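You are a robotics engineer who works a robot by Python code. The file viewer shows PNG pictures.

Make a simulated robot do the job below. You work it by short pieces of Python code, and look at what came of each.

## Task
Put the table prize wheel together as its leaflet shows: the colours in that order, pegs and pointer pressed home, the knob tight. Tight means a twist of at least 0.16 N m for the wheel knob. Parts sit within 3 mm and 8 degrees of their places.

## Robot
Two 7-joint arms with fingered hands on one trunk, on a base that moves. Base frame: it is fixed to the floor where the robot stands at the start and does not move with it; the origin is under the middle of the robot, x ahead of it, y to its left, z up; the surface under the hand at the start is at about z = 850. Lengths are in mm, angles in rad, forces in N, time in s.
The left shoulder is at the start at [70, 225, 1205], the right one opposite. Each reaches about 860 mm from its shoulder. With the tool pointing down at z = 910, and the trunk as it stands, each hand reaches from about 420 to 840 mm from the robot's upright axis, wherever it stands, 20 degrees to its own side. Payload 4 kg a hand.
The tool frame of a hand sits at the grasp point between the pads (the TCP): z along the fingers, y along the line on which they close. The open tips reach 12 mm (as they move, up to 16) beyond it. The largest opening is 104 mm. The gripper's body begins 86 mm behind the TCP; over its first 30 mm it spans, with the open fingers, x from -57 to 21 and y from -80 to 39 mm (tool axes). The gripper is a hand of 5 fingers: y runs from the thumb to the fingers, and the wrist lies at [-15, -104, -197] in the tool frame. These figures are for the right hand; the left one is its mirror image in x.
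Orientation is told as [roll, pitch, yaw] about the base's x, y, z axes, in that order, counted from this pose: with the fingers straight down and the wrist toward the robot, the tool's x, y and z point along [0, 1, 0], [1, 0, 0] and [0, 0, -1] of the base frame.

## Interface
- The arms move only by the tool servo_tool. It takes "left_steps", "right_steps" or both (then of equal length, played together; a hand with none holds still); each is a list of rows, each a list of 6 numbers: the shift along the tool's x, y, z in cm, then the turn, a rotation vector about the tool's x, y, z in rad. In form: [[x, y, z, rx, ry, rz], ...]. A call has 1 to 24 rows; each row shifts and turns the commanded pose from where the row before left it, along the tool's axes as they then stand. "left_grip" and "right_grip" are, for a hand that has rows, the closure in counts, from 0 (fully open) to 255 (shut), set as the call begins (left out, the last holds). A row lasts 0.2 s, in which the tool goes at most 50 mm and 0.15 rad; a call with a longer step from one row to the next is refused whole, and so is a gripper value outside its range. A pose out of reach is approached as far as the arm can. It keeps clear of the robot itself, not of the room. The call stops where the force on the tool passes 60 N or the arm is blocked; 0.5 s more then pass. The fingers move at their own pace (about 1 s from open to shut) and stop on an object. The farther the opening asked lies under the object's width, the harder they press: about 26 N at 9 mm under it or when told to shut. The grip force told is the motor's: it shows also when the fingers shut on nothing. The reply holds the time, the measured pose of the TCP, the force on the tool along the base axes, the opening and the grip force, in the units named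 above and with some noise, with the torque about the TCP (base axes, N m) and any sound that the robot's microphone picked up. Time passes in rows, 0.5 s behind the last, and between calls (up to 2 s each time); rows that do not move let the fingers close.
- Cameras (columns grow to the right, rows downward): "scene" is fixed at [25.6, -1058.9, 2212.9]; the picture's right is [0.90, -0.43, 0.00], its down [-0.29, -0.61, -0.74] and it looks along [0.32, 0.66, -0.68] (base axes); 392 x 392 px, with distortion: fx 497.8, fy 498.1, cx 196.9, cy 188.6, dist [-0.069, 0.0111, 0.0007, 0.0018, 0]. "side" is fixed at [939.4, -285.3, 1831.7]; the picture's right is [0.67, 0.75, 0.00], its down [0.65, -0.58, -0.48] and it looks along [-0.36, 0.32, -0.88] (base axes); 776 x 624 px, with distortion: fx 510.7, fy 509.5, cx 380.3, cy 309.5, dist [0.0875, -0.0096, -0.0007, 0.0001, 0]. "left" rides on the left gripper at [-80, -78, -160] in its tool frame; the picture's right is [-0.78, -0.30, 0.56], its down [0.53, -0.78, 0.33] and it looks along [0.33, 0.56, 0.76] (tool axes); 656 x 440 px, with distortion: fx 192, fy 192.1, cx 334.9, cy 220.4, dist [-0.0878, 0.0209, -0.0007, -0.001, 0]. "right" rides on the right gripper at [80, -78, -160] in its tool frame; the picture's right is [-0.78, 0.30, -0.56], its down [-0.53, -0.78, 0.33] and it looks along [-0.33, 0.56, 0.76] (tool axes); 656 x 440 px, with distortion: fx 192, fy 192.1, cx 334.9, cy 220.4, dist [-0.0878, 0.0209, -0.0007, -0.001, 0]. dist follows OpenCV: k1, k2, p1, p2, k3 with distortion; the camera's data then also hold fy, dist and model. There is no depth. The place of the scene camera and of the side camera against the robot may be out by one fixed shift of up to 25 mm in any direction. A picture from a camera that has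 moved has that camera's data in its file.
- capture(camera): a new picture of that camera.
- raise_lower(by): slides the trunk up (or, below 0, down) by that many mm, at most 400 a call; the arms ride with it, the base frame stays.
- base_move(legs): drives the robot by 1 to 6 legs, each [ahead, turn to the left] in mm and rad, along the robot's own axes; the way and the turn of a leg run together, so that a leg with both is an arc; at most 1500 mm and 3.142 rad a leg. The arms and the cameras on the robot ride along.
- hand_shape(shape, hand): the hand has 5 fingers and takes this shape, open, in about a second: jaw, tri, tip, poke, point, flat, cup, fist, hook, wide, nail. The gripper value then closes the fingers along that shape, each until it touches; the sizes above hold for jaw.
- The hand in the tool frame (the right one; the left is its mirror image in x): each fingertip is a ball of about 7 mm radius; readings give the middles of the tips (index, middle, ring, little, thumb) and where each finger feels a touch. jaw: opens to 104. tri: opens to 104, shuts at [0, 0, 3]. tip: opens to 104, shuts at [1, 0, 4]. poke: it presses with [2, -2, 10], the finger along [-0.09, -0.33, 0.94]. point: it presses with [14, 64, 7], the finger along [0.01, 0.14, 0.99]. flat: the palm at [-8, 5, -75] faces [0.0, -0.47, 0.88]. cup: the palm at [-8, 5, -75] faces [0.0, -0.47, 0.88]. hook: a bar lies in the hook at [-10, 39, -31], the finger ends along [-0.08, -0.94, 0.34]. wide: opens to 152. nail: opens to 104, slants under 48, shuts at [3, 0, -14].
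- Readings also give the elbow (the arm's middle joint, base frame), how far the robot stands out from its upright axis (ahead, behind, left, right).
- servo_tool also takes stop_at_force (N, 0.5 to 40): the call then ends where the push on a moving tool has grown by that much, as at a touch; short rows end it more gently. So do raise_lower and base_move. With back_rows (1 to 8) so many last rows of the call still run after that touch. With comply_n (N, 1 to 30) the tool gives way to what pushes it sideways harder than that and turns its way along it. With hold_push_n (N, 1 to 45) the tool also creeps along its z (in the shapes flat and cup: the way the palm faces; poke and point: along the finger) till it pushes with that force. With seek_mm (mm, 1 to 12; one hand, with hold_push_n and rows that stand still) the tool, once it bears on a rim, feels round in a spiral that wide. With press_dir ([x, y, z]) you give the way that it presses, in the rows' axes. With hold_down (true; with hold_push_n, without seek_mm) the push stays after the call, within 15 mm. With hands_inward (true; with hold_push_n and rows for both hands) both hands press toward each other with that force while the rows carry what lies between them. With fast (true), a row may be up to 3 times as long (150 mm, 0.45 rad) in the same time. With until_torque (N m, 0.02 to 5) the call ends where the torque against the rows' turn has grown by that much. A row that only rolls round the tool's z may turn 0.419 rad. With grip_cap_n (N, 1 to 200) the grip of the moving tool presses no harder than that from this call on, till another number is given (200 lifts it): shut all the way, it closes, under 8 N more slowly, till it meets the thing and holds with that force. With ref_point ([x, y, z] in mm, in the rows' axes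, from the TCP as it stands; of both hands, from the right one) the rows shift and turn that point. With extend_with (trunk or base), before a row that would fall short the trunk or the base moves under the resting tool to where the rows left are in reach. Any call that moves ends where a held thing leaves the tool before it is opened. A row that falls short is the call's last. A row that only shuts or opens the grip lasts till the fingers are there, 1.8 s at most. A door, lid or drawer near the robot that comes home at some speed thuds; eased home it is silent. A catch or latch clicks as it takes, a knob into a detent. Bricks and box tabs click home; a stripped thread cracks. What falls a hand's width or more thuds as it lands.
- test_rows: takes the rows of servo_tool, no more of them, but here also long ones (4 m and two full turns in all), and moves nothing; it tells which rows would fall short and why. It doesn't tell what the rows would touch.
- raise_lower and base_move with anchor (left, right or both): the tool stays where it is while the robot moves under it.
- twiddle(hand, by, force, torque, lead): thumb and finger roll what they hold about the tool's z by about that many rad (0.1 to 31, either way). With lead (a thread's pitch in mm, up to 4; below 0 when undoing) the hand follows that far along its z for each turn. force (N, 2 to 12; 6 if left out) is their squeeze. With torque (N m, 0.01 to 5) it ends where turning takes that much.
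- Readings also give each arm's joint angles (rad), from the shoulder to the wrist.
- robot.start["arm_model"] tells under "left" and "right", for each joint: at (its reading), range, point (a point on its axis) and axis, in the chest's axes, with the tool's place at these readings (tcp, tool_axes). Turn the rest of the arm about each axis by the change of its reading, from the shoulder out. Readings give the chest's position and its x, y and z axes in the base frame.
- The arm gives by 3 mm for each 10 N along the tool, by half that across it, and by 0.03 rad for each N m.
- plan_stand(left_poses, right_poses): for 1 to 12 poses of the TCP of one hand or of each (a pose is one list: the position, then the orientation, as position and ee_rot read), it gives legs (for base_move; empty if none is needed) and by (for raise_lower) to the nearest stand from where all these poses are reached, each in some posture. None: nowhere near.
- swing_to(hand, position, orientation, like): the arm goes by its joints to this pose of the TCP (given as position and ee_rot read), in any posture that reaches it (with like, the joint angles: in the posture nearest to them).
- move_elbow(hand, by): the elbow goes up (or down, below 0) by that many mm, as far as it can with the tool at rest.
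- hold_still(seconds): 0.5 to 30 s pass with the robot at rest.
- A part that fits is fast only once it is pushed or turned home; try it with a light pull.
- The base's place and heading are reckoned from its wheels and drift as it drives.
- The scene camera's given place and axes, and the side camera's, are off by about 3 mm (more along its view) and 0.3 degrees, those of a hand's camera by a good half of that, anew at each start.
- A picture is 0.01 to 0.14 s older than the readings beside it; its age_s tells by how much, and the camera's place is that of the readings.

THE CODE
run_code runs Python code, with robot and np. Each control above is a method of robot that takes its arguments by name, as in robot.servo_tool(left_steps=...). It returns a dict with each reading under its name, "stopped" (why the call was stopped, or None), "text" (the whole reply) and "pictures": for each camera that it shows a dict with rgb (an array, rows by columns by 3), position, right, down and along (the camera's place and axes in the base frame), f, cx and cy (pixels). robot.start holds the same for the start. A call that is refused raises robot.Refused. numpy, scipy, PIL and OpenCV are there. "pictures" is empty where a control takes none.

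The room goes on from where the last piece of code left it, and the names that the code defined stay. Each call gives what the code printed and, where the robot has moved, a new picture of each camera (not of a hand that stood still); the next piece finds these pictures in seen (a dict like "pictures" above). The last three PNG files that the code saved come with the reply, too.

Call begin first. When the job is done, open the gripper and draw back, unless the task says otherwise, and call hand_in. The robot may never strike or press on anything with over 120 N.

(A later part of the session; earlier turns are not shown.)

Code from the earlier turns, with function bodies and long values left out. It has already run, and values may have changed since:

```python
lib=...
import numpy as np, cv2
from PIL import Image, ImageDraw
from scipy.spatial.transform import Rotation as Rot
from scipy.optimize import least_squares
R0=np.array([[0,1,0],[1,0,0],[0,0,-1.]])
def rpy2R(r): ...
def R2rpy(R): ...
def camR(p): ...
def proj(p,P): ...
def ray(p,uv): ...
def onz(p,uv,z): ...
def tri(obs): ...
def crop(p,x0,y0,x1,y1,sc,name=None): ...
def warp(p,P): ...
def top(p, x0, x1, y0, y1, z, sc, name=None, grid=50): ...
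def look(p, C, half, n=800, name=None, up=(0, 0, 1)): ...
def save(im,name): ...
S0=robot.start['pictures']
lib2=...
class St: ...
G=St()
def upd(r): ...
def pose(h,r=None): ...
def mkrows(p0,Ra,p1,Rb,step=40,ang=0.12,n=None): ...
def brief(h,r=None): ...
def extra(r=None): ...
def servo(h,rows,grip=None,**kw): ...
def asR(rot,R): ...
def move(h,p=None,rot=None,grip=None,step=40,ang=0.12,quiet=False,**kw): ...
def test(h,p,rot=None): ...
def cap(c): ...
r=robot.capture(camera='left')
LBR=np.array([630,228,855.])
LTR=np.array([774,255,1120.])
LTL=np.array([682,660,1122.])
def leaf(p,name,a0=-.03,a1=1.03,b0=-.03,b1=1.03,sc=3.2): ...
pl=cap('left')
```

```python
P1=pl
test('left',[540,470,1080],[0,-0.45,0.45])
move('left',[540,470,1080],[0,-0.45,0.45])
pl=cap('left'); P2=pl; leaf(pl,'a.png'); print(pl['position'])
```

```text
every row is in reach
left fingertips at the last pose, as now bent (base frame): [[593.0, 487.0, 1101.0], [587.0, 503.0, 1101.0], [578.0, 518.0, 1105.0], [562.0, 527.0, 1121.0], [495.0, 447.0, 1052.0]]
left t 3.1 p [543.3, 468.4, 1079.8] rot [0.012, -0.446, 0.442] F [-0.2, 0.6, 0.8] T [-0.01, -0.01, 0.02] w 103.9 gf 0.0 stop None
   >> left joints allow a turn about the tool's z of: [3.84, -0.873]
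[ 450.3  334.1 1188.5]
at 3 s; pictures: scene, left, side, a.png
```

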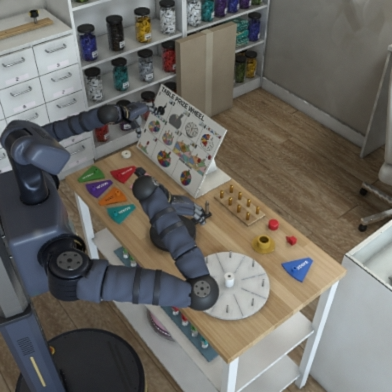

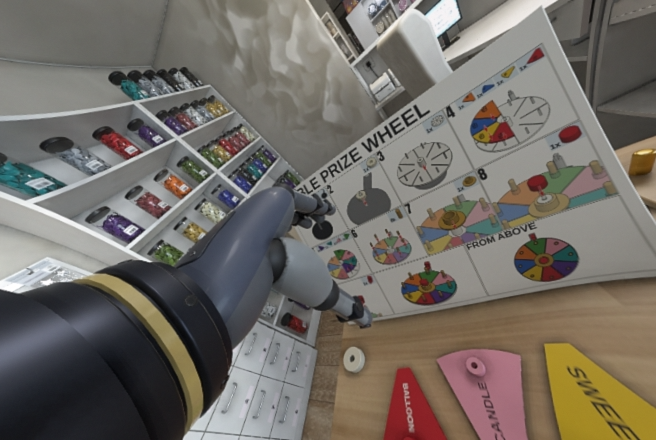

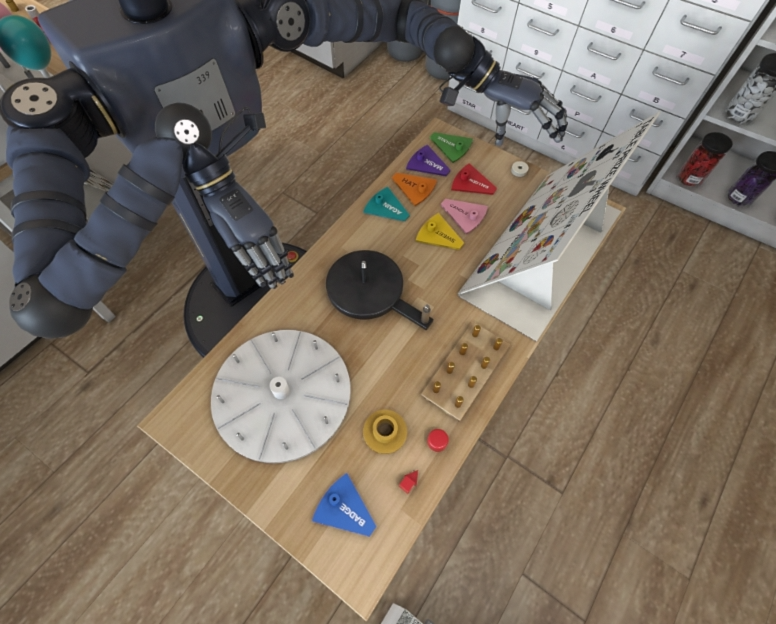

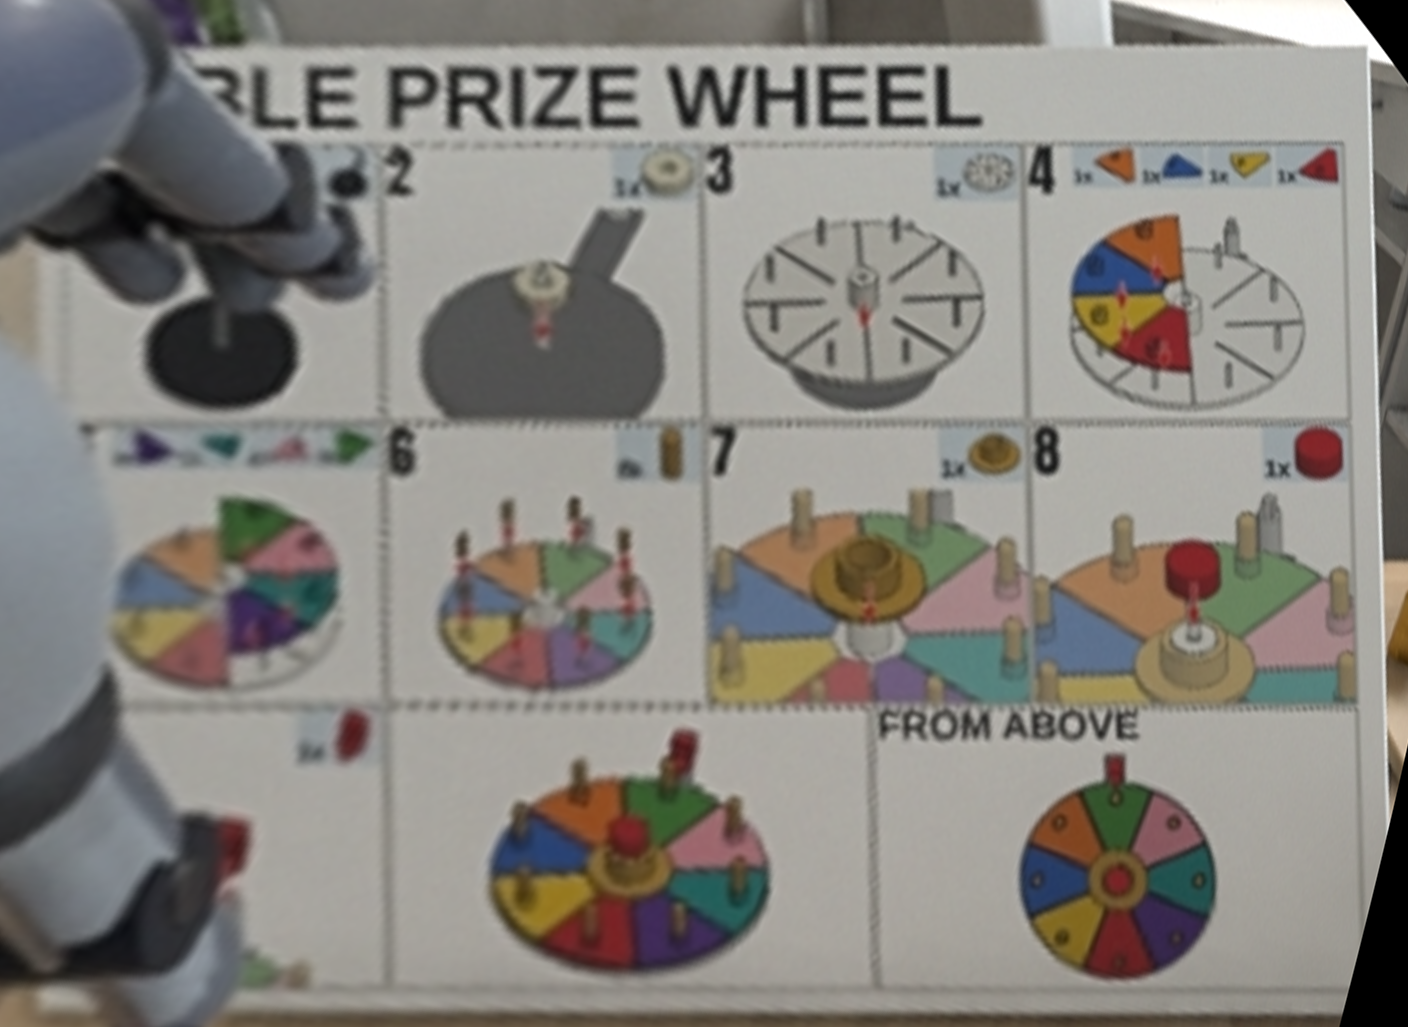

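```python
move('left',[430,380,1080],[0,0,0.3])
lib3=r'''
AM=robot.start['arm_model']
def fk(h,q,full=False):
    m=AM[h]; R=np.eye(3); t=np.zeros(3); pts=[];axs=[]
    for i in range(7):
        a=np.array(m['axis'][i]);a=a/np.linalg.norm(a);p=np.array(m['point'][i])
        pts.append(R@p+t);axs.append(R@a)
        Ri=Rot.from_rotvec(a*(q[i]-m['at'][i])).as_matrix()
        t=R@(p-Ri@p)+t; R=R@Ri
    P=R@np.array(m['tcp'])+t; Rt=R@np.array(m['tool_axes']).T
    return (P,Rt,np.array(pts),np.array(axs)) if full else (P,Rt)
def chest(r=None):
    r=r or G.r
    return np.array(r['chest position']),np.array(r['chest axes']).T
def ik(h,p,R,q0=None,ch=None,mar=0.0):
    c,Rc=ch or chest(); pc=Rc.T@(np.array(p,float)-c); Rt=Rc.T@R
    rg=np.array(AM[h]['range']); lo=rg[:,0]+mar;hi=rg[:,1]-mar
    q0=np.array(G.r[h+'_joint angles'] if q0 is None else q0,float); mid=(lo+hi)/2
    def f(q):
        P,Rq=fk(h,q); return np.r_[(P-pc),200*Rot.from_matrix(Rq.T@Rt).as_rotvec(),1.0*((q-mid)/(hi-lo)*2)**5]
    s=least_squares(f,np.clip(q0,lo+1e-3,hi-1e-3),bounds=(lo,hi),max_nfev=60)
    return s.x,float(np.linalg.norm(s.fun[:6])),float(np.min(np.minimum(s.x-rg[:,0],rg[:,1]-s.x)))
'''
open('lib3.py','w').write(lib3); exec(lib3)
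c,Rc=chest()
for h in ('left','right'):
    P,Rt=fk(h,G.r[h+'_joint angles']); print(c+Rc@P,R2rpy(Rc@Rt),G.r[h+'_position'],G.r[h+'_ee_rot'])
print(G.r['text'])
import time;t=time.time()
for h,nm,u,v,z in [('left','teal',361,211,865),('left','spacer',599,494,860),('left','axle',485,-16,900),('right','axle',485,-16,900),('left','nearpin',375,-16,900),('right','nearpin',375,-16,900),('right','peg',807,40,890),('left','peg',807,40,890),('right','peg',807,-116,890),('right','knob',799,-210,865)]:
    for dz in (-100,0,120):
        o=[]
        for yaw in (-1.57,-1,-0.5,0,0.5,1,1.57):
            q,e,m=ik(h,[u,v,z],rpy2R([0,0,yaw]),q0=AM[h]['at'],ch=(np.array([0,0,1205.+dz]),np.eye(3)))
            o.append('%5.2f'%m if e<1 else '(%3d)'%e)
        print(h,nm,dz,o)
print(time.time()-t)
```

```text
left t 4.4 p [427.9, 381.3, 1078.2] rot [-0.003, 0.0, 0.303] F [0.2, -0.5, 0.4] T [-0.05, -0.03, 0.01] w 103.9 gf 0.0 stop None
   >> left joints allow a turn about the tool's z of: [3.84, -0.524]
[ 428.03  380.51 1077.69] [-0.   0.   0.3] [427.9, 381.3, 1078.2] [-0.003, 0.0, 0.303]
[ 432.51  -90.95 1098.76] [ 0.  0. -0.] [431.6, -90.0, 1098.9] [0.0, -0.002, -0.001]
clock: 4.4
left_position: [427.9, 381.3, 1078.2]
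left_ee_rot: [-0.003, 0.0, 0.303]
left_wrist_force: [0.2, -0.5, 0.4]
left_wrist_torque: [-0.05, -0.03, 0.01]
left_grip_width: 103.9
left_grip_force: 0.0
left_shape: jaw
left_fingertips: [[-5.8, 57.6, 2.9], [10.8, 59.0, 3.1], [27.9, 59.9, -0.1], [43.2, 56.9, -19.1], [0.5, -59.2, 2.6]]
left_joint angles: [0.312, 1.321, 0.094, 2.3, 1.107, -1.677, 0.92]
left_elbow: [115.2, 546.5, 1134.7]
right_position: [431.6, -90.0, 1098.9]
right_ee_rot: [0.0, -0.002, -0.001]
right_wrist_force: [0.6, 0.9, 0.3]
right_wrist_torque: [-0.03, -0.03, -0.04]
right_grip_width: 103.5
right_grip_force: 0.0
right_shape: jaw
right_fingertips: [[6.2, 57.9, 3.0], [-11.7, 58.4, 3.7], [-28.5, 58.9, -0.3], [-42.4, 57.2, -19.2], [-0.4, -59.4, 1.4]]
right_joint angles: [1.398, 0.557, -1.035, 2.299, 1.049, -2.011, 1.435]
right_elbow: [358.8, -385.1, 1164.7]
left joints allow a turn about the tool's z of: [3.84, -0.524]
trunk travel left (down, up): [-700.0, 240.0]
robot x, y, heading: [1.7, 0.8, -0.001]
stands out: [508.0, 270.0, 622.0, 460.0]
chest position: [0.6, -0.6, 1203.8]
chest axes: [[1.0, 0.0, -0.0001], [0.0, 1.0, 0.0], [0.0001, 0.0, 1.0]]
left teal -100 [' 0.30', ' 0.09', '( 13)', '( 33)', '( 23)', ' 0.03', '( 25)']
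left teal 0 [' 0.40', ' 0.21', ' 0.07', '(  1)', ' 0.03', ' 0.15', '( 19)']
left teal 120 [' 0.65', ' 0.48', ' 0.36', ' 0.30', ' 0.33', ' 0.09', ' 0.00']
left spacer -100 ['( 13)', ' 0.53', ' 0.64', ' 0.75', ' 0.68', ' 0.43', ' 0.19']
left spacer 0 ['( 23)', ' 0.54', ' 0.78', ' 0.95', ' 0.85', ' 0.60', ' 0.31']
left spacer 120 ['( 47)', '( 15)', ' 0.65', ' 0.99', ' 1.12', ' 0.86', ' 0.57']
left axle -100 [' 0.71', ' 0.59', ' 0.50', ' 0.37', ' 0.47', ' 0.32', ' 0.15']
left axle 0 [' 0.82', ' 0.64', ' 0.56', ' 0.55', ' 0.42', ' 0.30', ' 0.06']
left axle 120 [' 0.79', ' 0.84', ' 0.75', ' 0.55', ' 0.29', ' 0.28', '( 18)']
right axle -100 [' 0.15', ' 0.41', ' 0.47', ' 0.46', ' 0.44', ' 0.55', ' 0.77']
right axle 0 [' 0.05', ' 0.32', ' 0.36', ' 0.52', ' 0.50', ' 0.60', ' 0.83']
right axle 120 [' 0.09', ' 0.30', ' 0.33', ' 0.60', ' 0.70', ' 0.80', ' 0.87']
left nearpin -100 [' 0.39', ' 0.21', ' 0.16', ' 0.23', ' 0.38', ' 0.14', ' 0.00']
left nearpin 0 [' 0.45', ' 0.28', ' 0.23', ' 0.29', ' 0.32', ' 0.02', '( 48)']
left nearpin 120 [' 0.66', ' 0.50', ' 0.45', ' 0.36', ' 0.24', ' 0.08', '( 31)']
right nearpin -100 [' 0.00', ' 0.14', ' 0.29', ' 0.15', ' 0.10', ' 0.17', ' 0.35']
right nearpin 0 ['( 49)', ' 0.00', ' 0.32', ' 0.22', ' 0.17', ' 0.23', ' 0.41']
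right nearpin 120 ['( 28)', ' 0.10', ' 0.22', ' 0.37', ' 0.40', ' 0.46', ' 0.62']
right peg -100 ['(114)', '( 75)', '( 45)', '( 28)', '( 30)', '( 50)', '( 86)']
right peg 0 ['(120)', '( 83)', '( 54)', '( 37)', '( 39)', '( 59)', '( 94)']
right peg 120 ['(142)', '(108)', '( 81)', '( 65)', '( 67)', '( 85)', '(117)']
left peg -100 ['( 77)', '( 40)', '( 16)', '( 10)', '( 24)', '( 52)', '( 91)']
left peg 0 ['( 84)', '( 48)', '( 24)', '( 18)', '( 32)', '( 60)', '( 98)']
left peg 120 ['(107)', '( 73)', '( 51)', '( 45)', '( 59)', '( 85)', '(120)']
right peg -100 ['( 75)', '( 36)', '(  9)', ' 0.22', '(  9)', '( 35)', '( 74)']
right peg 0 ['( 81)', '( 44)', '( 17)', '(  6)', '( 17)', '( 43)', '( 81)']
right peg 120 ['(103)', '( 68)', '( 44)', '( 33)', '( 43)', '( 68)', '(103)']
right knob -100 ['( 56)', '( 18)', ' 0.39', ' 0.52', '(  4)', '( 34)', '( 73)']
right knob 0 ['( 66)', '( 29)', '(  5)', ' 0.17', '( 15)', '( 44)', '( 82)']
right knob 120 ['( 91)', '( 57)', '( 35)', '( 30)', '( 44)', '( 71)', '(106)']
37.54742193222046
at 4 s; pictures: scene, left, side
```

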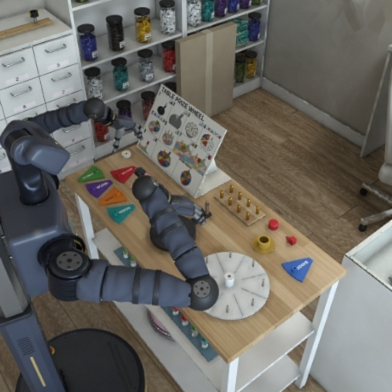

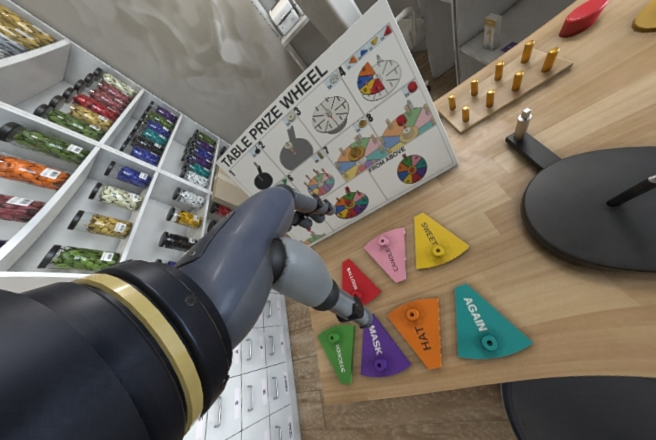

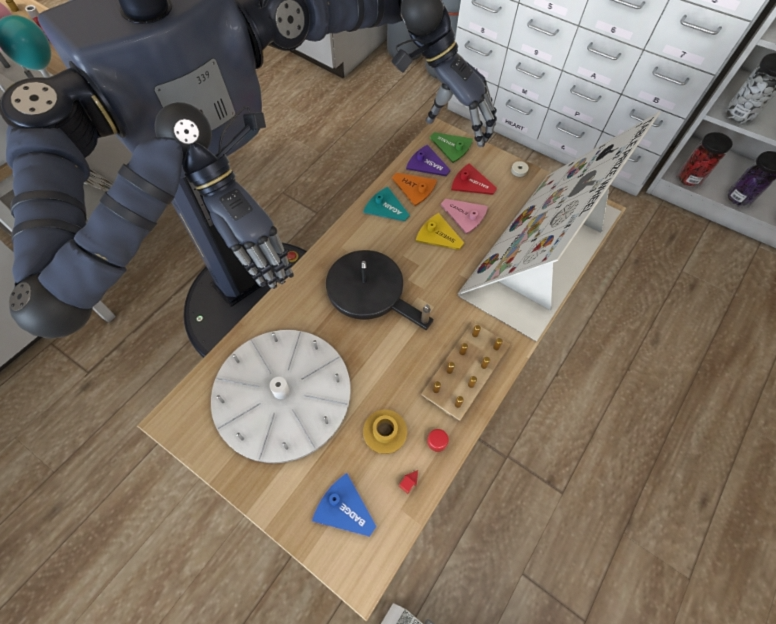

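```python
upd(robot.base_move(legs=[[0,0.215]])); print(G.r['robot x, y, heading'],G.r['stopped']); extra()
HD=0.215
def T(u,v,z): return np.array([u*np.cos(HD)-v*np.sin(HD),u*np.sin(HD)+v*np.cos(HD),z])
def Ti(P):
    P=np.asarray(P); return np.stack([P[...,0]*np.cos(HD)+P[...,1]*np.sin(HD),-P[...,0]*np.sin(HD)+P[...,1]*np.cos(HD),P[...,2]],-1)
upd(robot.raise_lower(by=80)); brief('left');brief('right')
move('right',T(470,-330,1100),[0,0,HD])
upd(robot.hand_shape(shape='tri',hand='left')); print(G.r['left_fingertips'])
VL=[]
def snap(h,lst=None,n=1):
    r=upd(robot.hold_still(seconds=0.5))
    p=cap(h); p=dict(p); p['tp'],p['tR']=pose(h); p['hand']=h
    if lst is not None: lst.append(p)
    return p
move('left',T(480,450,1000),[0,0,HD+0.3]); p=snap('left',VL)
tp,tR=p['tp'],p['tR']; print(tR.T@(p['position']-tp), camR(p)@tR)
```

```text
[-0.3, -0.1, 0.212] None
left t 7.2 p [337.1, 465.0, 1158.6] rot [-0.004, 0.0, 0.518] F [-1.1, -0.4, -0.1] T [0.0, -0.02, -0.01] w 103.9 gf 0.0 stop None
right t 7.2 p [442.2, 4.3, 1177.4] rot [-0.001, 0.001, 0.217] F [0.1, 0.7, 0.3] T [0.02, -0.02, 0.0] w 103.5 gf 0.0 stop None
right t 9.1 p [527.2, -223.8, 1101.1] rot [0.001, 0.0, 0.219] F [-0.4, -0.3, 0.1] T [0.03, 0.02, 0.0] w 103.8 gf 0.1 stop None
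   >> right joints allow a turn about the tool's z of: [2.094, -3.665]
[[-7.6, 57.8, 3.3], [8.7, 59.3, 3.7], [25.0, -7.5, -52.4], [35.8, -9.0, -54.2], [0.5, -59.2, 2.6]]
left t 11.6 p [372.1, 543.3, 999.5] rot [-0.002, 0.0, 0.519] F [-0.2, -0.3, 0.2] T [0.01, 0.0, 0.02] w 101.9 gf 0.1 stop None
   >> left joints allow a turn about the tool's z of: [3.491, -1.047]
[ -80.36  -77.62 -159.54] [[-0.77 -0.3   0.56]
 [ 0.54 -0.78  0.33]
 [ 0.34  0.56  0.76]]
at 12 s; pictures: scene, right, left, side
```

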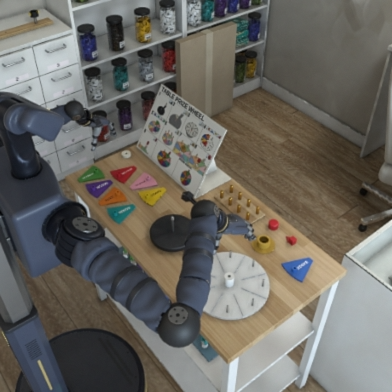

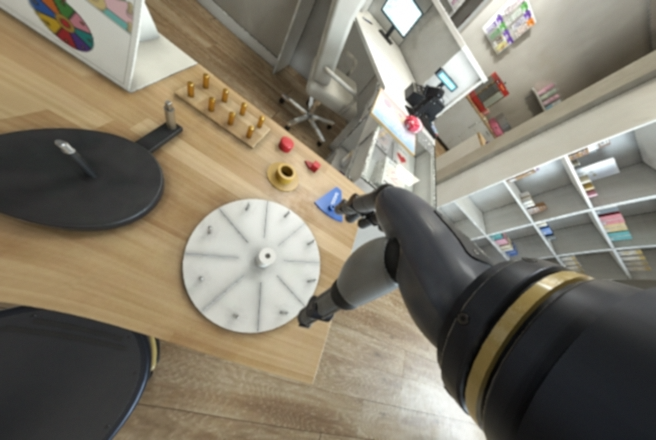

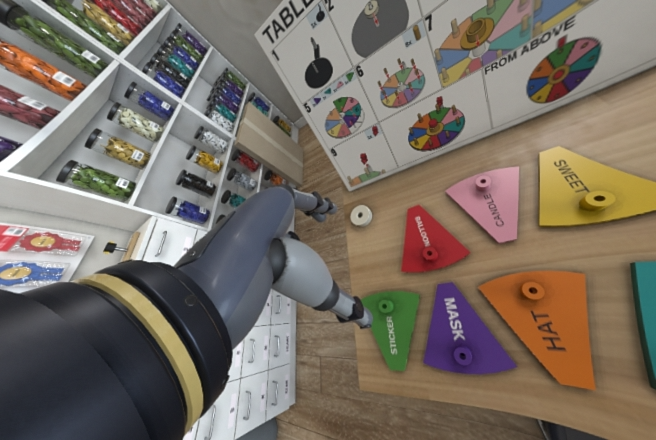

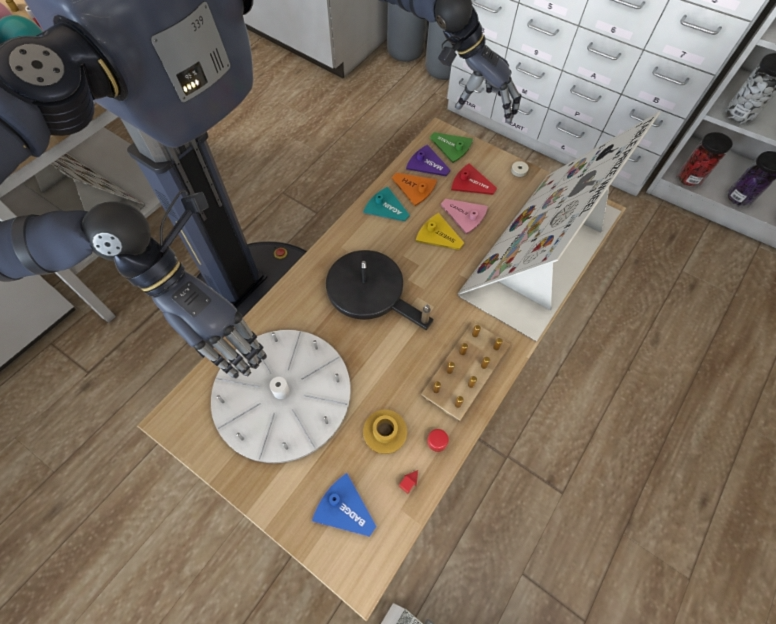

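```python
for (u,v,z,ro,pi,ya) in [(560,500,950,0,0,0.6),(520,420,940,0,0,1.1),(480,330,940,0,0,0.5),(480,380,940,0,0,-0.3),(450,330,950,0,0,-1.0),(480,300,1020,0.25,0,-0.5),(520,250,980,0,0.2,0.2),(540,110,1000,0,0,0.9),(540,60,990,0,0,0.1),(500,-20,1000,0,0,-0.6)]:
    if v<200 and G.r['right_position'][1]>-300: move('right',T(470,-450,1100),[0,0,HD-0.2],quiet=True)
    move('left',T(u,v,z),[ro,pi,HD+ya],quiet=True); p=snap('left',VL); brief('left')
    print('   ',p['tR'].T@(p['position']-p['tp']), (camR(p)@p['tR']).round(4)[2].tolist())
save(np.vstack([np.hstack([VL[i]['rgb'],VL[i+1]['rgb']]) for i in (1,3,5)]),'a.png')
save(np.vstack([np.hstack([VL[i]['rgb'],VL[i+1]['rgb']]) for i in (7,9)]),'b.png')
```

```text
left t 13.8 p [442.0, 607.7, 951.1] rot [-0.001, -0.003, 0.812] F [-0.2, -0.2, 0.5] T [0.01, 0.0, -0.02] w 101.9 gf 0.0 stop None
    [ -78.91  -78.37 -157.66] [0.3367, 0.5548, 0.7608]
left t 15.9 p [418.5, 520.5, 938.6] rot [0.004, -0.002, 1.313] F [-0.1, 0.3, -0.1] T [0.03, 0.0, 0.0] w 101.9 gf 0.1 stop None
    [ -78.5   -78.2  -159.47] [0.3337, 0.557, 0.7605]
left t 17.9 p [398.1, 425.2, 942.4] rot [0.003, 0.002, 0.72] F [0.0, 0.6, 0.3] T [0.01, 0.02, 0.0] w 101.9 gf 0.2 stop None
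    [ -79.74  -79.32 -158.38] [0.3314, 0.5548, 0.7631]
left t 20.1 p [388.8, 472.5, 939.8] rot [-0.008, -0.004, -0.088] F [-0.8, 0.6, -0.4] T [0.01, 0.04, 0.02] w 101.9 gf 0.0 stop None
    [ -78.77  -80.16 -158.7 ] [0.3351, 0.5555, 0.761]
left t 22.4 p [368.8, 418.0, 948.7] rot [0.006, 0.007, -0.789] F [-0.6, 0.6, -1.0] T [-0.01, 0.05, -0.01] w 101.9 gf 0.0 stop None
    [ -79.23  -79.03 -159.43] [0.3334, 0.5561, 0.7613]
left t 24.4 p [404.3, 396.0, 1019.3] rot [0.241, -0.005, -0.284] F [-0.3, 0.6, 0.0] T [0.02, 0.01, 0.03] w 101.9 gf 0.1 stop None
    [ -79.9   -77.62 -159.98] [0.3338, 0.5565, 0.7608]
left t 26.8 p [455.7, 357.2, 979.4] rot [0.003, 0.196, 0.414] F [0.1, 0.3, 0.2] T [-0.01, 0.02, 0.01] w 101.9 gf 0.1 stop None
    [ -80.36  -78.78 -159.65] [0.335, 0.5545, 0.7618]
left t 30.4 p [502.3, 222.4, 1000.4] rot [0.006, 0.002, 1.114] F [0.0, -0.4, 0.7] T [-0.06, 0.01, 0.01] w 101.9 gf 0.1 stop None
    [ -80.94  -78.29 -158.83] [0.3336, 0.556, 0.7613]
left t 32.8 p [516.9, 172.7, 989.8] rot [-0.001, 0.002, 0.32] F [0.5, -0.6, 0.1] T [0.03, 0.01, 0.01] w 101.9 gf 0.1 stop None
    [ -79.79  -77.91 -158.26] [0.3343, 0.5561, 0.7609]
left t 35.0 p [492.1, 88.0, 999.2] rot [0.006, -0.004, -0.385] F [0.3, 0.5, -0.3] T [-0.03, 0.01, 0.01] w 101.9 gf 0.1 stop None
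    [ -80.33  -78.   -158.5 ] [0.3345, 0.5553, 0.7614]
at 35 s; pictures: scene, right, left, side, a.png, b.png
```

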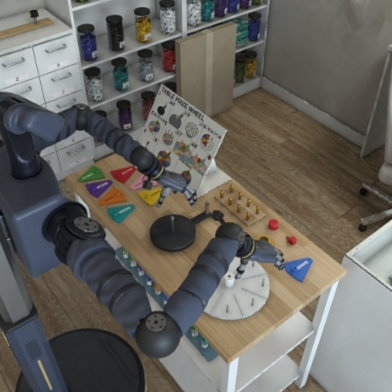

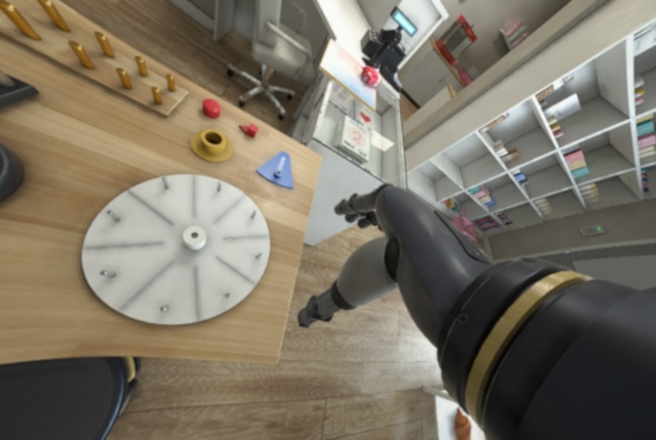

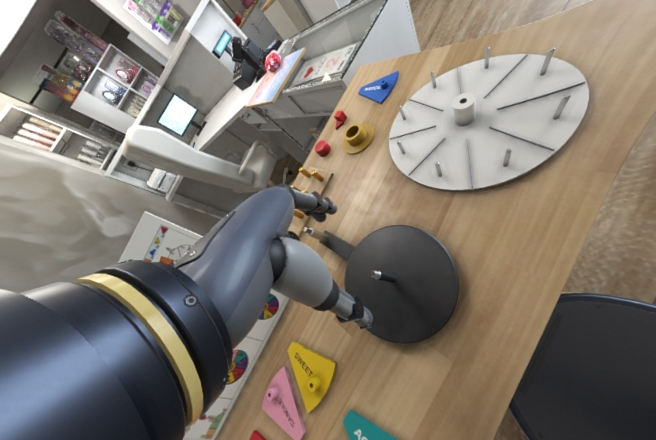

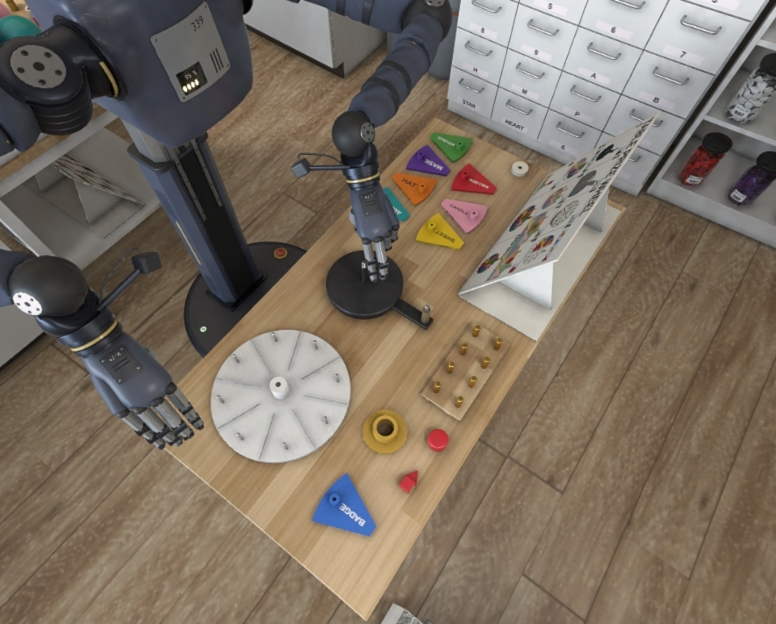

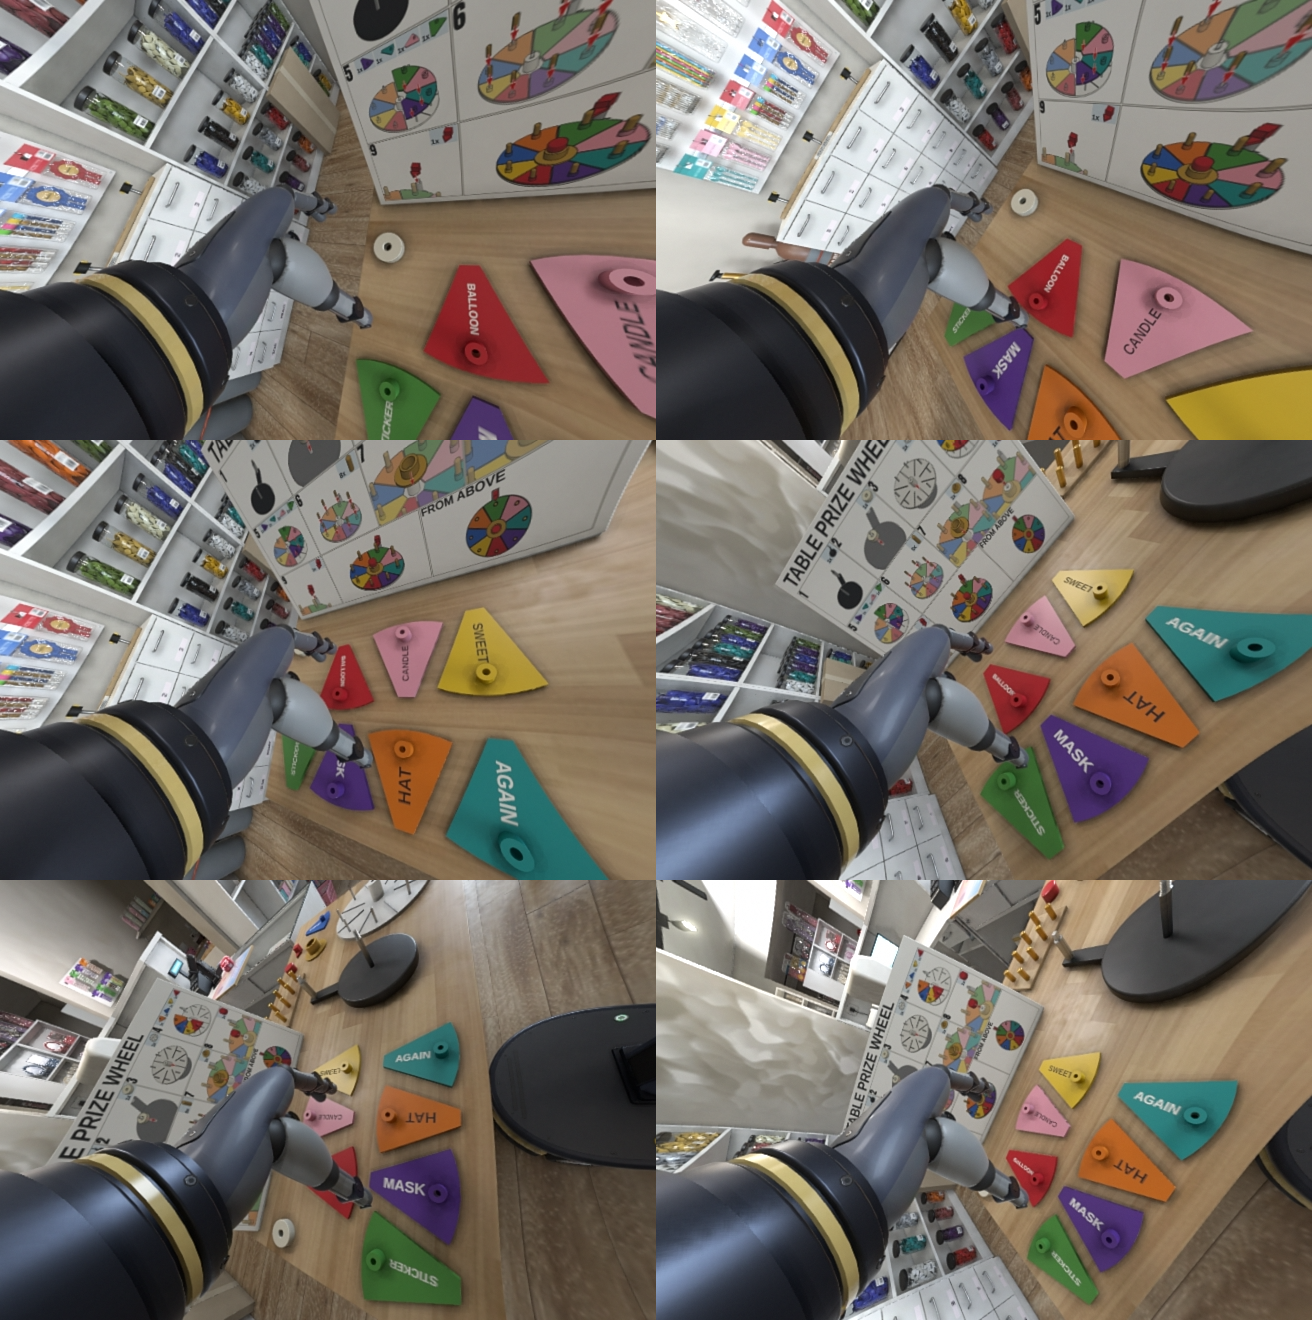

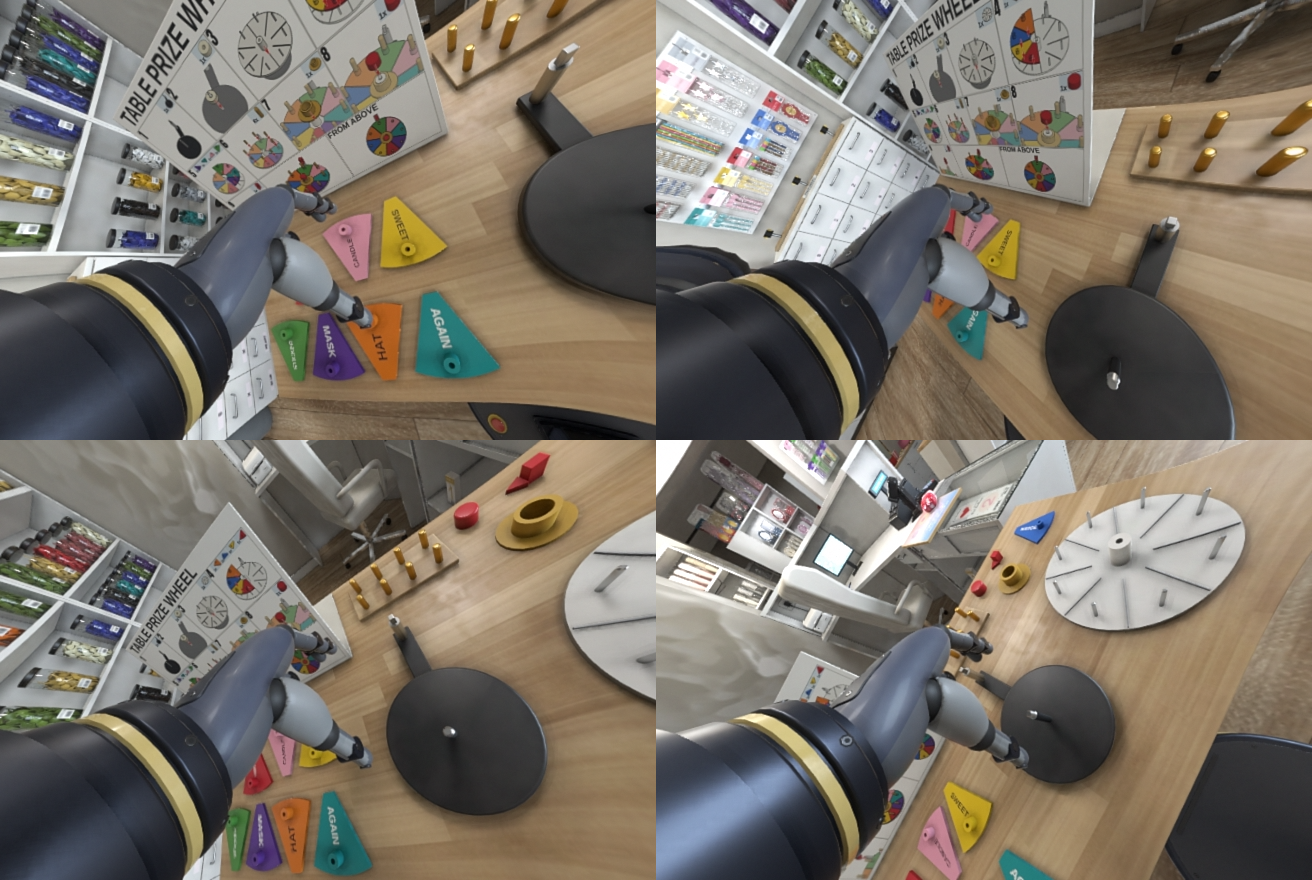

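```python
for i in range(3):
    p=cap('left'); print(p['position'],p['along'].round(4).tolist(),p['age_s'])
lib4=r'''
from scipy.sparse import lil_matrix
CAL={'left':np.zeros(6),'right':np.zeros(6)}
def corr(p,c=None,h=None):
    q=dict(p); raw=p.get('raw') or (np.array(p['position'],float),camR(p))
    c=CAL[h or p['hand']] if c is None else c
    pos,M=raw; q['raw']=raw
    q['position']=pos+M.T@c[:3]; M2=Rot.from_rotvec(c[3:6]).as_matrix()@M
    q['right'],q['down'],q['along']=M2
    return q
def handmask(h):
    m=np.zeros((440,656),np.uint8)
    poly=np.array([[0,280],[80,265],[110,250],[175,250],[240,190],[280,178],[342,195],[342,225],[310,232],[340,270],[380,310],[378,335],[330,325],[275,295],[240,350],[225,405],[195,440],[0,440]])
    if h=='right': poly=np.c_[670-poly[:,0],poly[:,1]]
    cv2.fillPoly(m,[poly.astype(np.int32)],255); return m
def planefeats(p,O,A,B,na,nb,sc):
    a=(np.arange(int(na*sc)))/sc; b=(np.arange(int(nb*sc)))/sc
    P=O+a[None,:,None]*A+b[:,None,None]*B
    uv=np.nan_to_num(proj(p,P).astype(np.float32),nan=-10)
    dv=(P-p['position']); dist=np.linalg.norm(dv,axis=-1); cs=dv@p['along']/dist
    im=cv2.remap(p['rgb'],uv[...,0],uv[...,1],cv2.INTER_CUBIC)
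    ok=255-handmask(p['hand']) if p.get('hand') else np.full(p['rgb'].shape[:2],255,np.uint8)
    m=cv2.remap(ok,uv[...,0],uv[...,1],cv2.INTER_NEAREST); m[cs<0.42]=0
    if p.get('hand'): m[dist>520]=0
    m=cv2.erode(m,np.ones((15,15),np.uint8))
    g=cv2.cvtColor(im,cv2.COLOR_RGB2GRAY)
    kp,de=cv2.SIFT_create(contrastThreshold=0.008,enable_precise_upscale=True).detectAndCompute(g,m)
    if len(kp)<5: return None
    xy=np.array([k.pt for k in kp])/sc; PP=O+xy[:,:1]*A+xy[:,1:]*B
    return PP,proj(p,PP),de,np.array([k.size for k in kp])/sc
def matches(V,planes,tol=8):
    out=[]
    for pl in planes:
        F=[planefeats(p,*pl) for p in V]
        for i in range(len(V)):
            for j in range(i+1,len(V)):
                if F[i] is None or F[j] is None: continue
                mm=cv2.BFMatcher().knnMatch(F[i][2],F[j][2],k=2)
                for m,n in mm:
                    if m.distance<0.7*n.distance and np.linalg.norm(F[i][0][m.queryIdx]-F[j][0][m.trainIdx])<tol and F[i][3][m.queryIdx]<14:
                        out.append((i,j,*F[i][1][m.queryIdx],*F[j][1][m.trainIdx]))
    return np.array(out)
def pairres(W,M):
    i=M[:,0].astype(int);j=M[:,1].astype(int); a=np.zeros((len(M),3));b=a.copy()
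    for k,p in enumerate(W):
        if (i==k).any(): a[i==k]=ray(p,M[i==k,2:4])
        if (j==k).any(): b[j==k]=ray(p,M[j==k,4:6])
    C=np.array([p['position'] for p in W]); d=C[j]-C[i]; n=np.cross(a,b); nn=np.linalg.norm(n,axis=1)
    e=(d*n).sum(1)/nn; t=(np.cross(d,b)*n).sum(1)/nn**2; s=(np.cross(d,a)*n).sum(1)/nn**2
    X=(C[i]+a*t[:,None]+C[j]+b*s[:,None])/2
    return e,X,np.sqrt(t*t+s*s),nn
'''
open('lib4.py','w').write(lib4); exec(lib4)
U=(LTR-LTL)/np.linalg.norm(LTR-LTL);Vv=(LBR-LTR)/np.linalg.norm(LBR-LTR)
planes=[(T(900,540,850),T(0,-1,0),T(-1,0,0),1080,600,1.5),(LTL,U,Vv,415,300,1.5)]
M=matches(VL,planes); print(len(M))
def fit(V,M,hands):
    def f(x):
        W=[corr(p,x[6*hands.index(p['hand']):][:6]) for p in V]; e,X,d,nn=pairres(W,M)
        return np.r_[e/d*192,x*np.tile([.3]*3+[100]*3,len(hands))*0.3]
    s=least_squares(f,np.zeros(6*len(hands)),loss='soft_l1',f_scale=0.3,x_scale=np.tile([1]*3+[.003]*3,len(hands)))
    print('med before',np.median(abs(f(s.x*0)[:len(M)])),'after',np.median(abs(s.fun[:len(M)])))
    print('sd',np.sqrt(np.diag(np.linalg.inv(s.jac.T@s.jac))).round(5).tolist())
    return s.x
x=fit(VL,M,['left']); print(x.round(4).tolist())
e,X,d,nn=pairres([corr(p,x) for p in VL],M)
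k=(abs(e)<1)&(nn>0.3)&(X[:,2]<875); print(np.histogram(X[k,2],bins=np.arange(844,870,1)))
```

```text
[ 388.7   42.2 1156.9] [0.6448, 0.1046, -0.7571] 0.025
[ 388.7   42.2 1156.9] [0.6448, 0.1046, -0.7571] 0.025
[ 388.7   42.2 1156.9] [0.6448, 0.1046, -0.7571] 0.025
9571
med before 0.2984281387394735 after 0.2001804385133354
sd [0.28055, 0.23366, 0.3097, 0.00055, 0.0005, 0.00042]
[-1.0009, -1.3805, 2.0317, 0.0085, -0.0043, 0.0002]
(array([ 17,  30,  71, 102,  59,  54,  77, 152, 161, 230, 252, 183,  69,   4,   3,   1,   7,   8,   5,   2,   9,   5,   3,   9,   4]), array([844, 845, 846, 847, 848, 849, 850, 851, 852, 853, 854, 855, 856, 857, 858, 859, 860, 861, 862, 863, 864, 865, 866, 867, 868, 869]))
at 35 s; pictures: none, as the robot has not moved
```

```python
def pv(p,c):
    q=dict(p); q.pop('raw',None); q=corr(q,c,h='left'); q['raw']=p.get('raw'); return q
def fit2(V,M,hands,intr=False,sp=0.4,sr=0.0015,planez=True):
    nh=len(hands); nv=len(V)
    rng=np.random.default_rng(0); M=M[rng.permutation(len(M))[:4000]]
    def mk(x):
        W=[]
        for k,p in enumerate(V):
            c=x[9*hands.index(p['hand']):][:9]
            q=pv(corr(p,c[:6]),x[9*nh+6*k:][:6]); q['cx']=p['cx']+c[6];q['cy']=p['cy']+c[7];q['f']=p['f']+c[8];q['fy']=p['fy']+c[8]; W.append(q)
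        return W
    sig=np.r_[np.tile([2]*3+[.005]*3+[1 if intr else 1e-3]*3,nh),np.tile([sp]*3+[sr]*3,nv)]
    def f(y):
        e,X,d,nn=pairres(mk(y*sig),M); r=e/d*192/0.25
        r=np.sign(r)*np.sqrt(np.log1p(r*r))
        return np.r_[r*0.5,y]
    s=least_squares(f,np.zeros(len(sig)),max_nfev=25)
    x=s.x*sig; W=mk(x); e,X,d,nn=pairres(W,M)
    print('med',np.median(abs(e/d*192))); print(x[:9*nh].round(4).tolist()); print('sd',(np.sqrt(np.diag(np.linalg.inv(s.jac.T@s.jac)))*sig)[:9*nh].round(4).tolist())
    y=x[9*nh:].reshape(-1,6); print('per view rms',y.std(0).round(4).tolist())
    k=(abs(e)<1)&(nn>0.3)&(X[:,2]<875); print(np.histogram(X[k,2],bins=np.arange(844,862,1))[0])
    return x,W
x1,W1=fit2(VL,M,['left']); x2,W2=fit2(VL,M,['left'],intr=True)
```

```text
med 0.075804854874203
[0.1558, -0.0338, 2.5731, 0.0055, -0.0009, 0.0017, -0.0, -0.0, -0.0]
sd [0.7632, 0.4832, 1.0164, 0.001, 0.0009, 0.001, 0.001, 0.001, 0.001]
per view rms [0.2339, 0.2293, 0.3739, 0.0008, 0.001, 0.0006]
[  3  14  56  78  16  12   7  16 146 268  51   2   3   2   0   0   4]
med 0.07348242851673656
[-0.3612, -0.3705, 2.3424, 0.0044, 0.0003, 0.0014, -0.4892, -0.4624, -0.0097]
sd [0.8081, 0.5324, 1.1381, 0.0011, 0.0013, 0.0011, 0.2692, 0.2438, 0.2734]
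per view rms [0.2155, 0.2333, 0.3821, 0.0008, 0.001, 0.0006]
[  2  10  44  95  17   8   9  12  59 309  98   6   2   3   0   1   3]
at 35 s; pictures: none, as the robot has not moved
```

```python
move('left',T(560,-100,1020),[0,0,HD-0.3],quiet=True); snap('left',VL)
move('left',T(660,-60,990),[0,0,HD-0.1],quiet=True); snap('left',VL); brief('left')
move('left',T(470,330,1050),[0,0,HD+0.1],quiet=True)
upd(robot.hand_shape(shape='tri',hand='right'))
upd(robot.raise_lower(by=-60))
VR=[]
for (u,v,z,ro,pi,ya) in [(520,-400,990,0,0,-0.3),(650,-420,960,0,0,-0.9),(740,-380,950,0,0,-0.2),(750,-280,960,0,0,0.0),(730,-150,980,0,0,0.1),(620,-150,990,0,0,-0.8),(520,-150,990,0,0.15,-0.2),(480,-80,1000,0,0,0.6),(500,-280,980,0,0,1.0),(560,-300,1020,-0.25,0,0.4)]:
    move('right',T(u,v,z),[ro,pi,HD+ya],quiet=True); p=snap('right',VR); brief('right')
save(np.vstack([np.hstack([VR[i]['rgb'],VR[i+1]['rgb']]) for i in (0,2,4)]),'a.png')
save(np.vstack([np.hstack([VR[i]['rgb'],VR[i+1]['rgb']]) for i in (6,8)]+[np.hstack([VL[-2]['rgb'],VL[-1]['rgb']])]),'b.png')
```

```text
left t 38.3 p [656.9, 81.3, 990.4] rot [0.002, -0.001, 0.111] F [-0.1, 0.2, -0.7] T [0.02, 0.04, -0.01] w 101.9 gf 0.0 stop None
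right t 44.7 p [593.8, -279.3, 989.3] rot [0.0, -0.004, -0.087] F [0.2, -0.7, 0.1] T [-0.02, -0.04, 0.0] w 101.9 gf 0.1 stop None
right t 46.6 p [724.1, -271.9, 958.9] rot [-0.004, -0.002, -0.68] F [-0.8, 1.1, 0.8] T [0.0, 0.0, 0.04] w 101.9 gf 0.1 stop None
right t 48.7 p [803.4, -213.5, 952.3] rot [0.008, -0.001, 0.016] F [0.7, 0.5, 0.6] T [-0.03, -0.01, -0.01] w 101.9 gf 0.0 stop None
right t 50.3 p [793.9, -113.3, 958.2] rot [-0.002, 0.002, 0.212] F [-0.6, -1.1, -0.1] T [0.0, 0.02, -0.01] w 101.9 gf 0.1 stop None
right t 52.1 p [743.8, 9.6, 979.8] rot [-0.007, 0.0, 0.312] F [-0.4, -0.8, 0.0] T [0.02, -0.01, -0.01] w 101.9 gf 0.0 stop None
right t 54.6 p [639.7, -15.2, 990.2] rot [0.002, -0.001, -0.578] F [0.2, 0.2, 0.0] T [-0.02, -0.02, -0.02] w 101.9 gf 0.1 stop None
right t 56.8 p [539.3, -37.1, 990.4] rot [0.002, 0.15, 0.012] F [0.1, -0.4, 0.0] T [0.0, -0.01, 0.02] w 101.9 gf 0.1 stop None
right t 59.0 p [486.0, 25.7, 1000.3] rot [0.008, -0.003, 0.811] F [0.2, 0.6, 0.7] T [0.0, 0.0, 0.0] w 101.9 gf 0.1 stop None
right t 61.2 p [548.9, -166.8, 980.1] rot [-0.002, 0.003, 1.217] F [-0.5, -0.2, -0.7] T [0.02, 0.03, 0.01] w 101.9 gf 0.1 stop None
right t 63.3 p [611.7, -173.5, 1021.8] rot [-0.253, 0.001, 0.62] F [-0.3, -0.3, -0.7] T [0.02, 0.0, -0.03] w 101.9 gf 0.1 stop None
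at 63 s; pictures: scene, right, left, side, a.png, b.png
```

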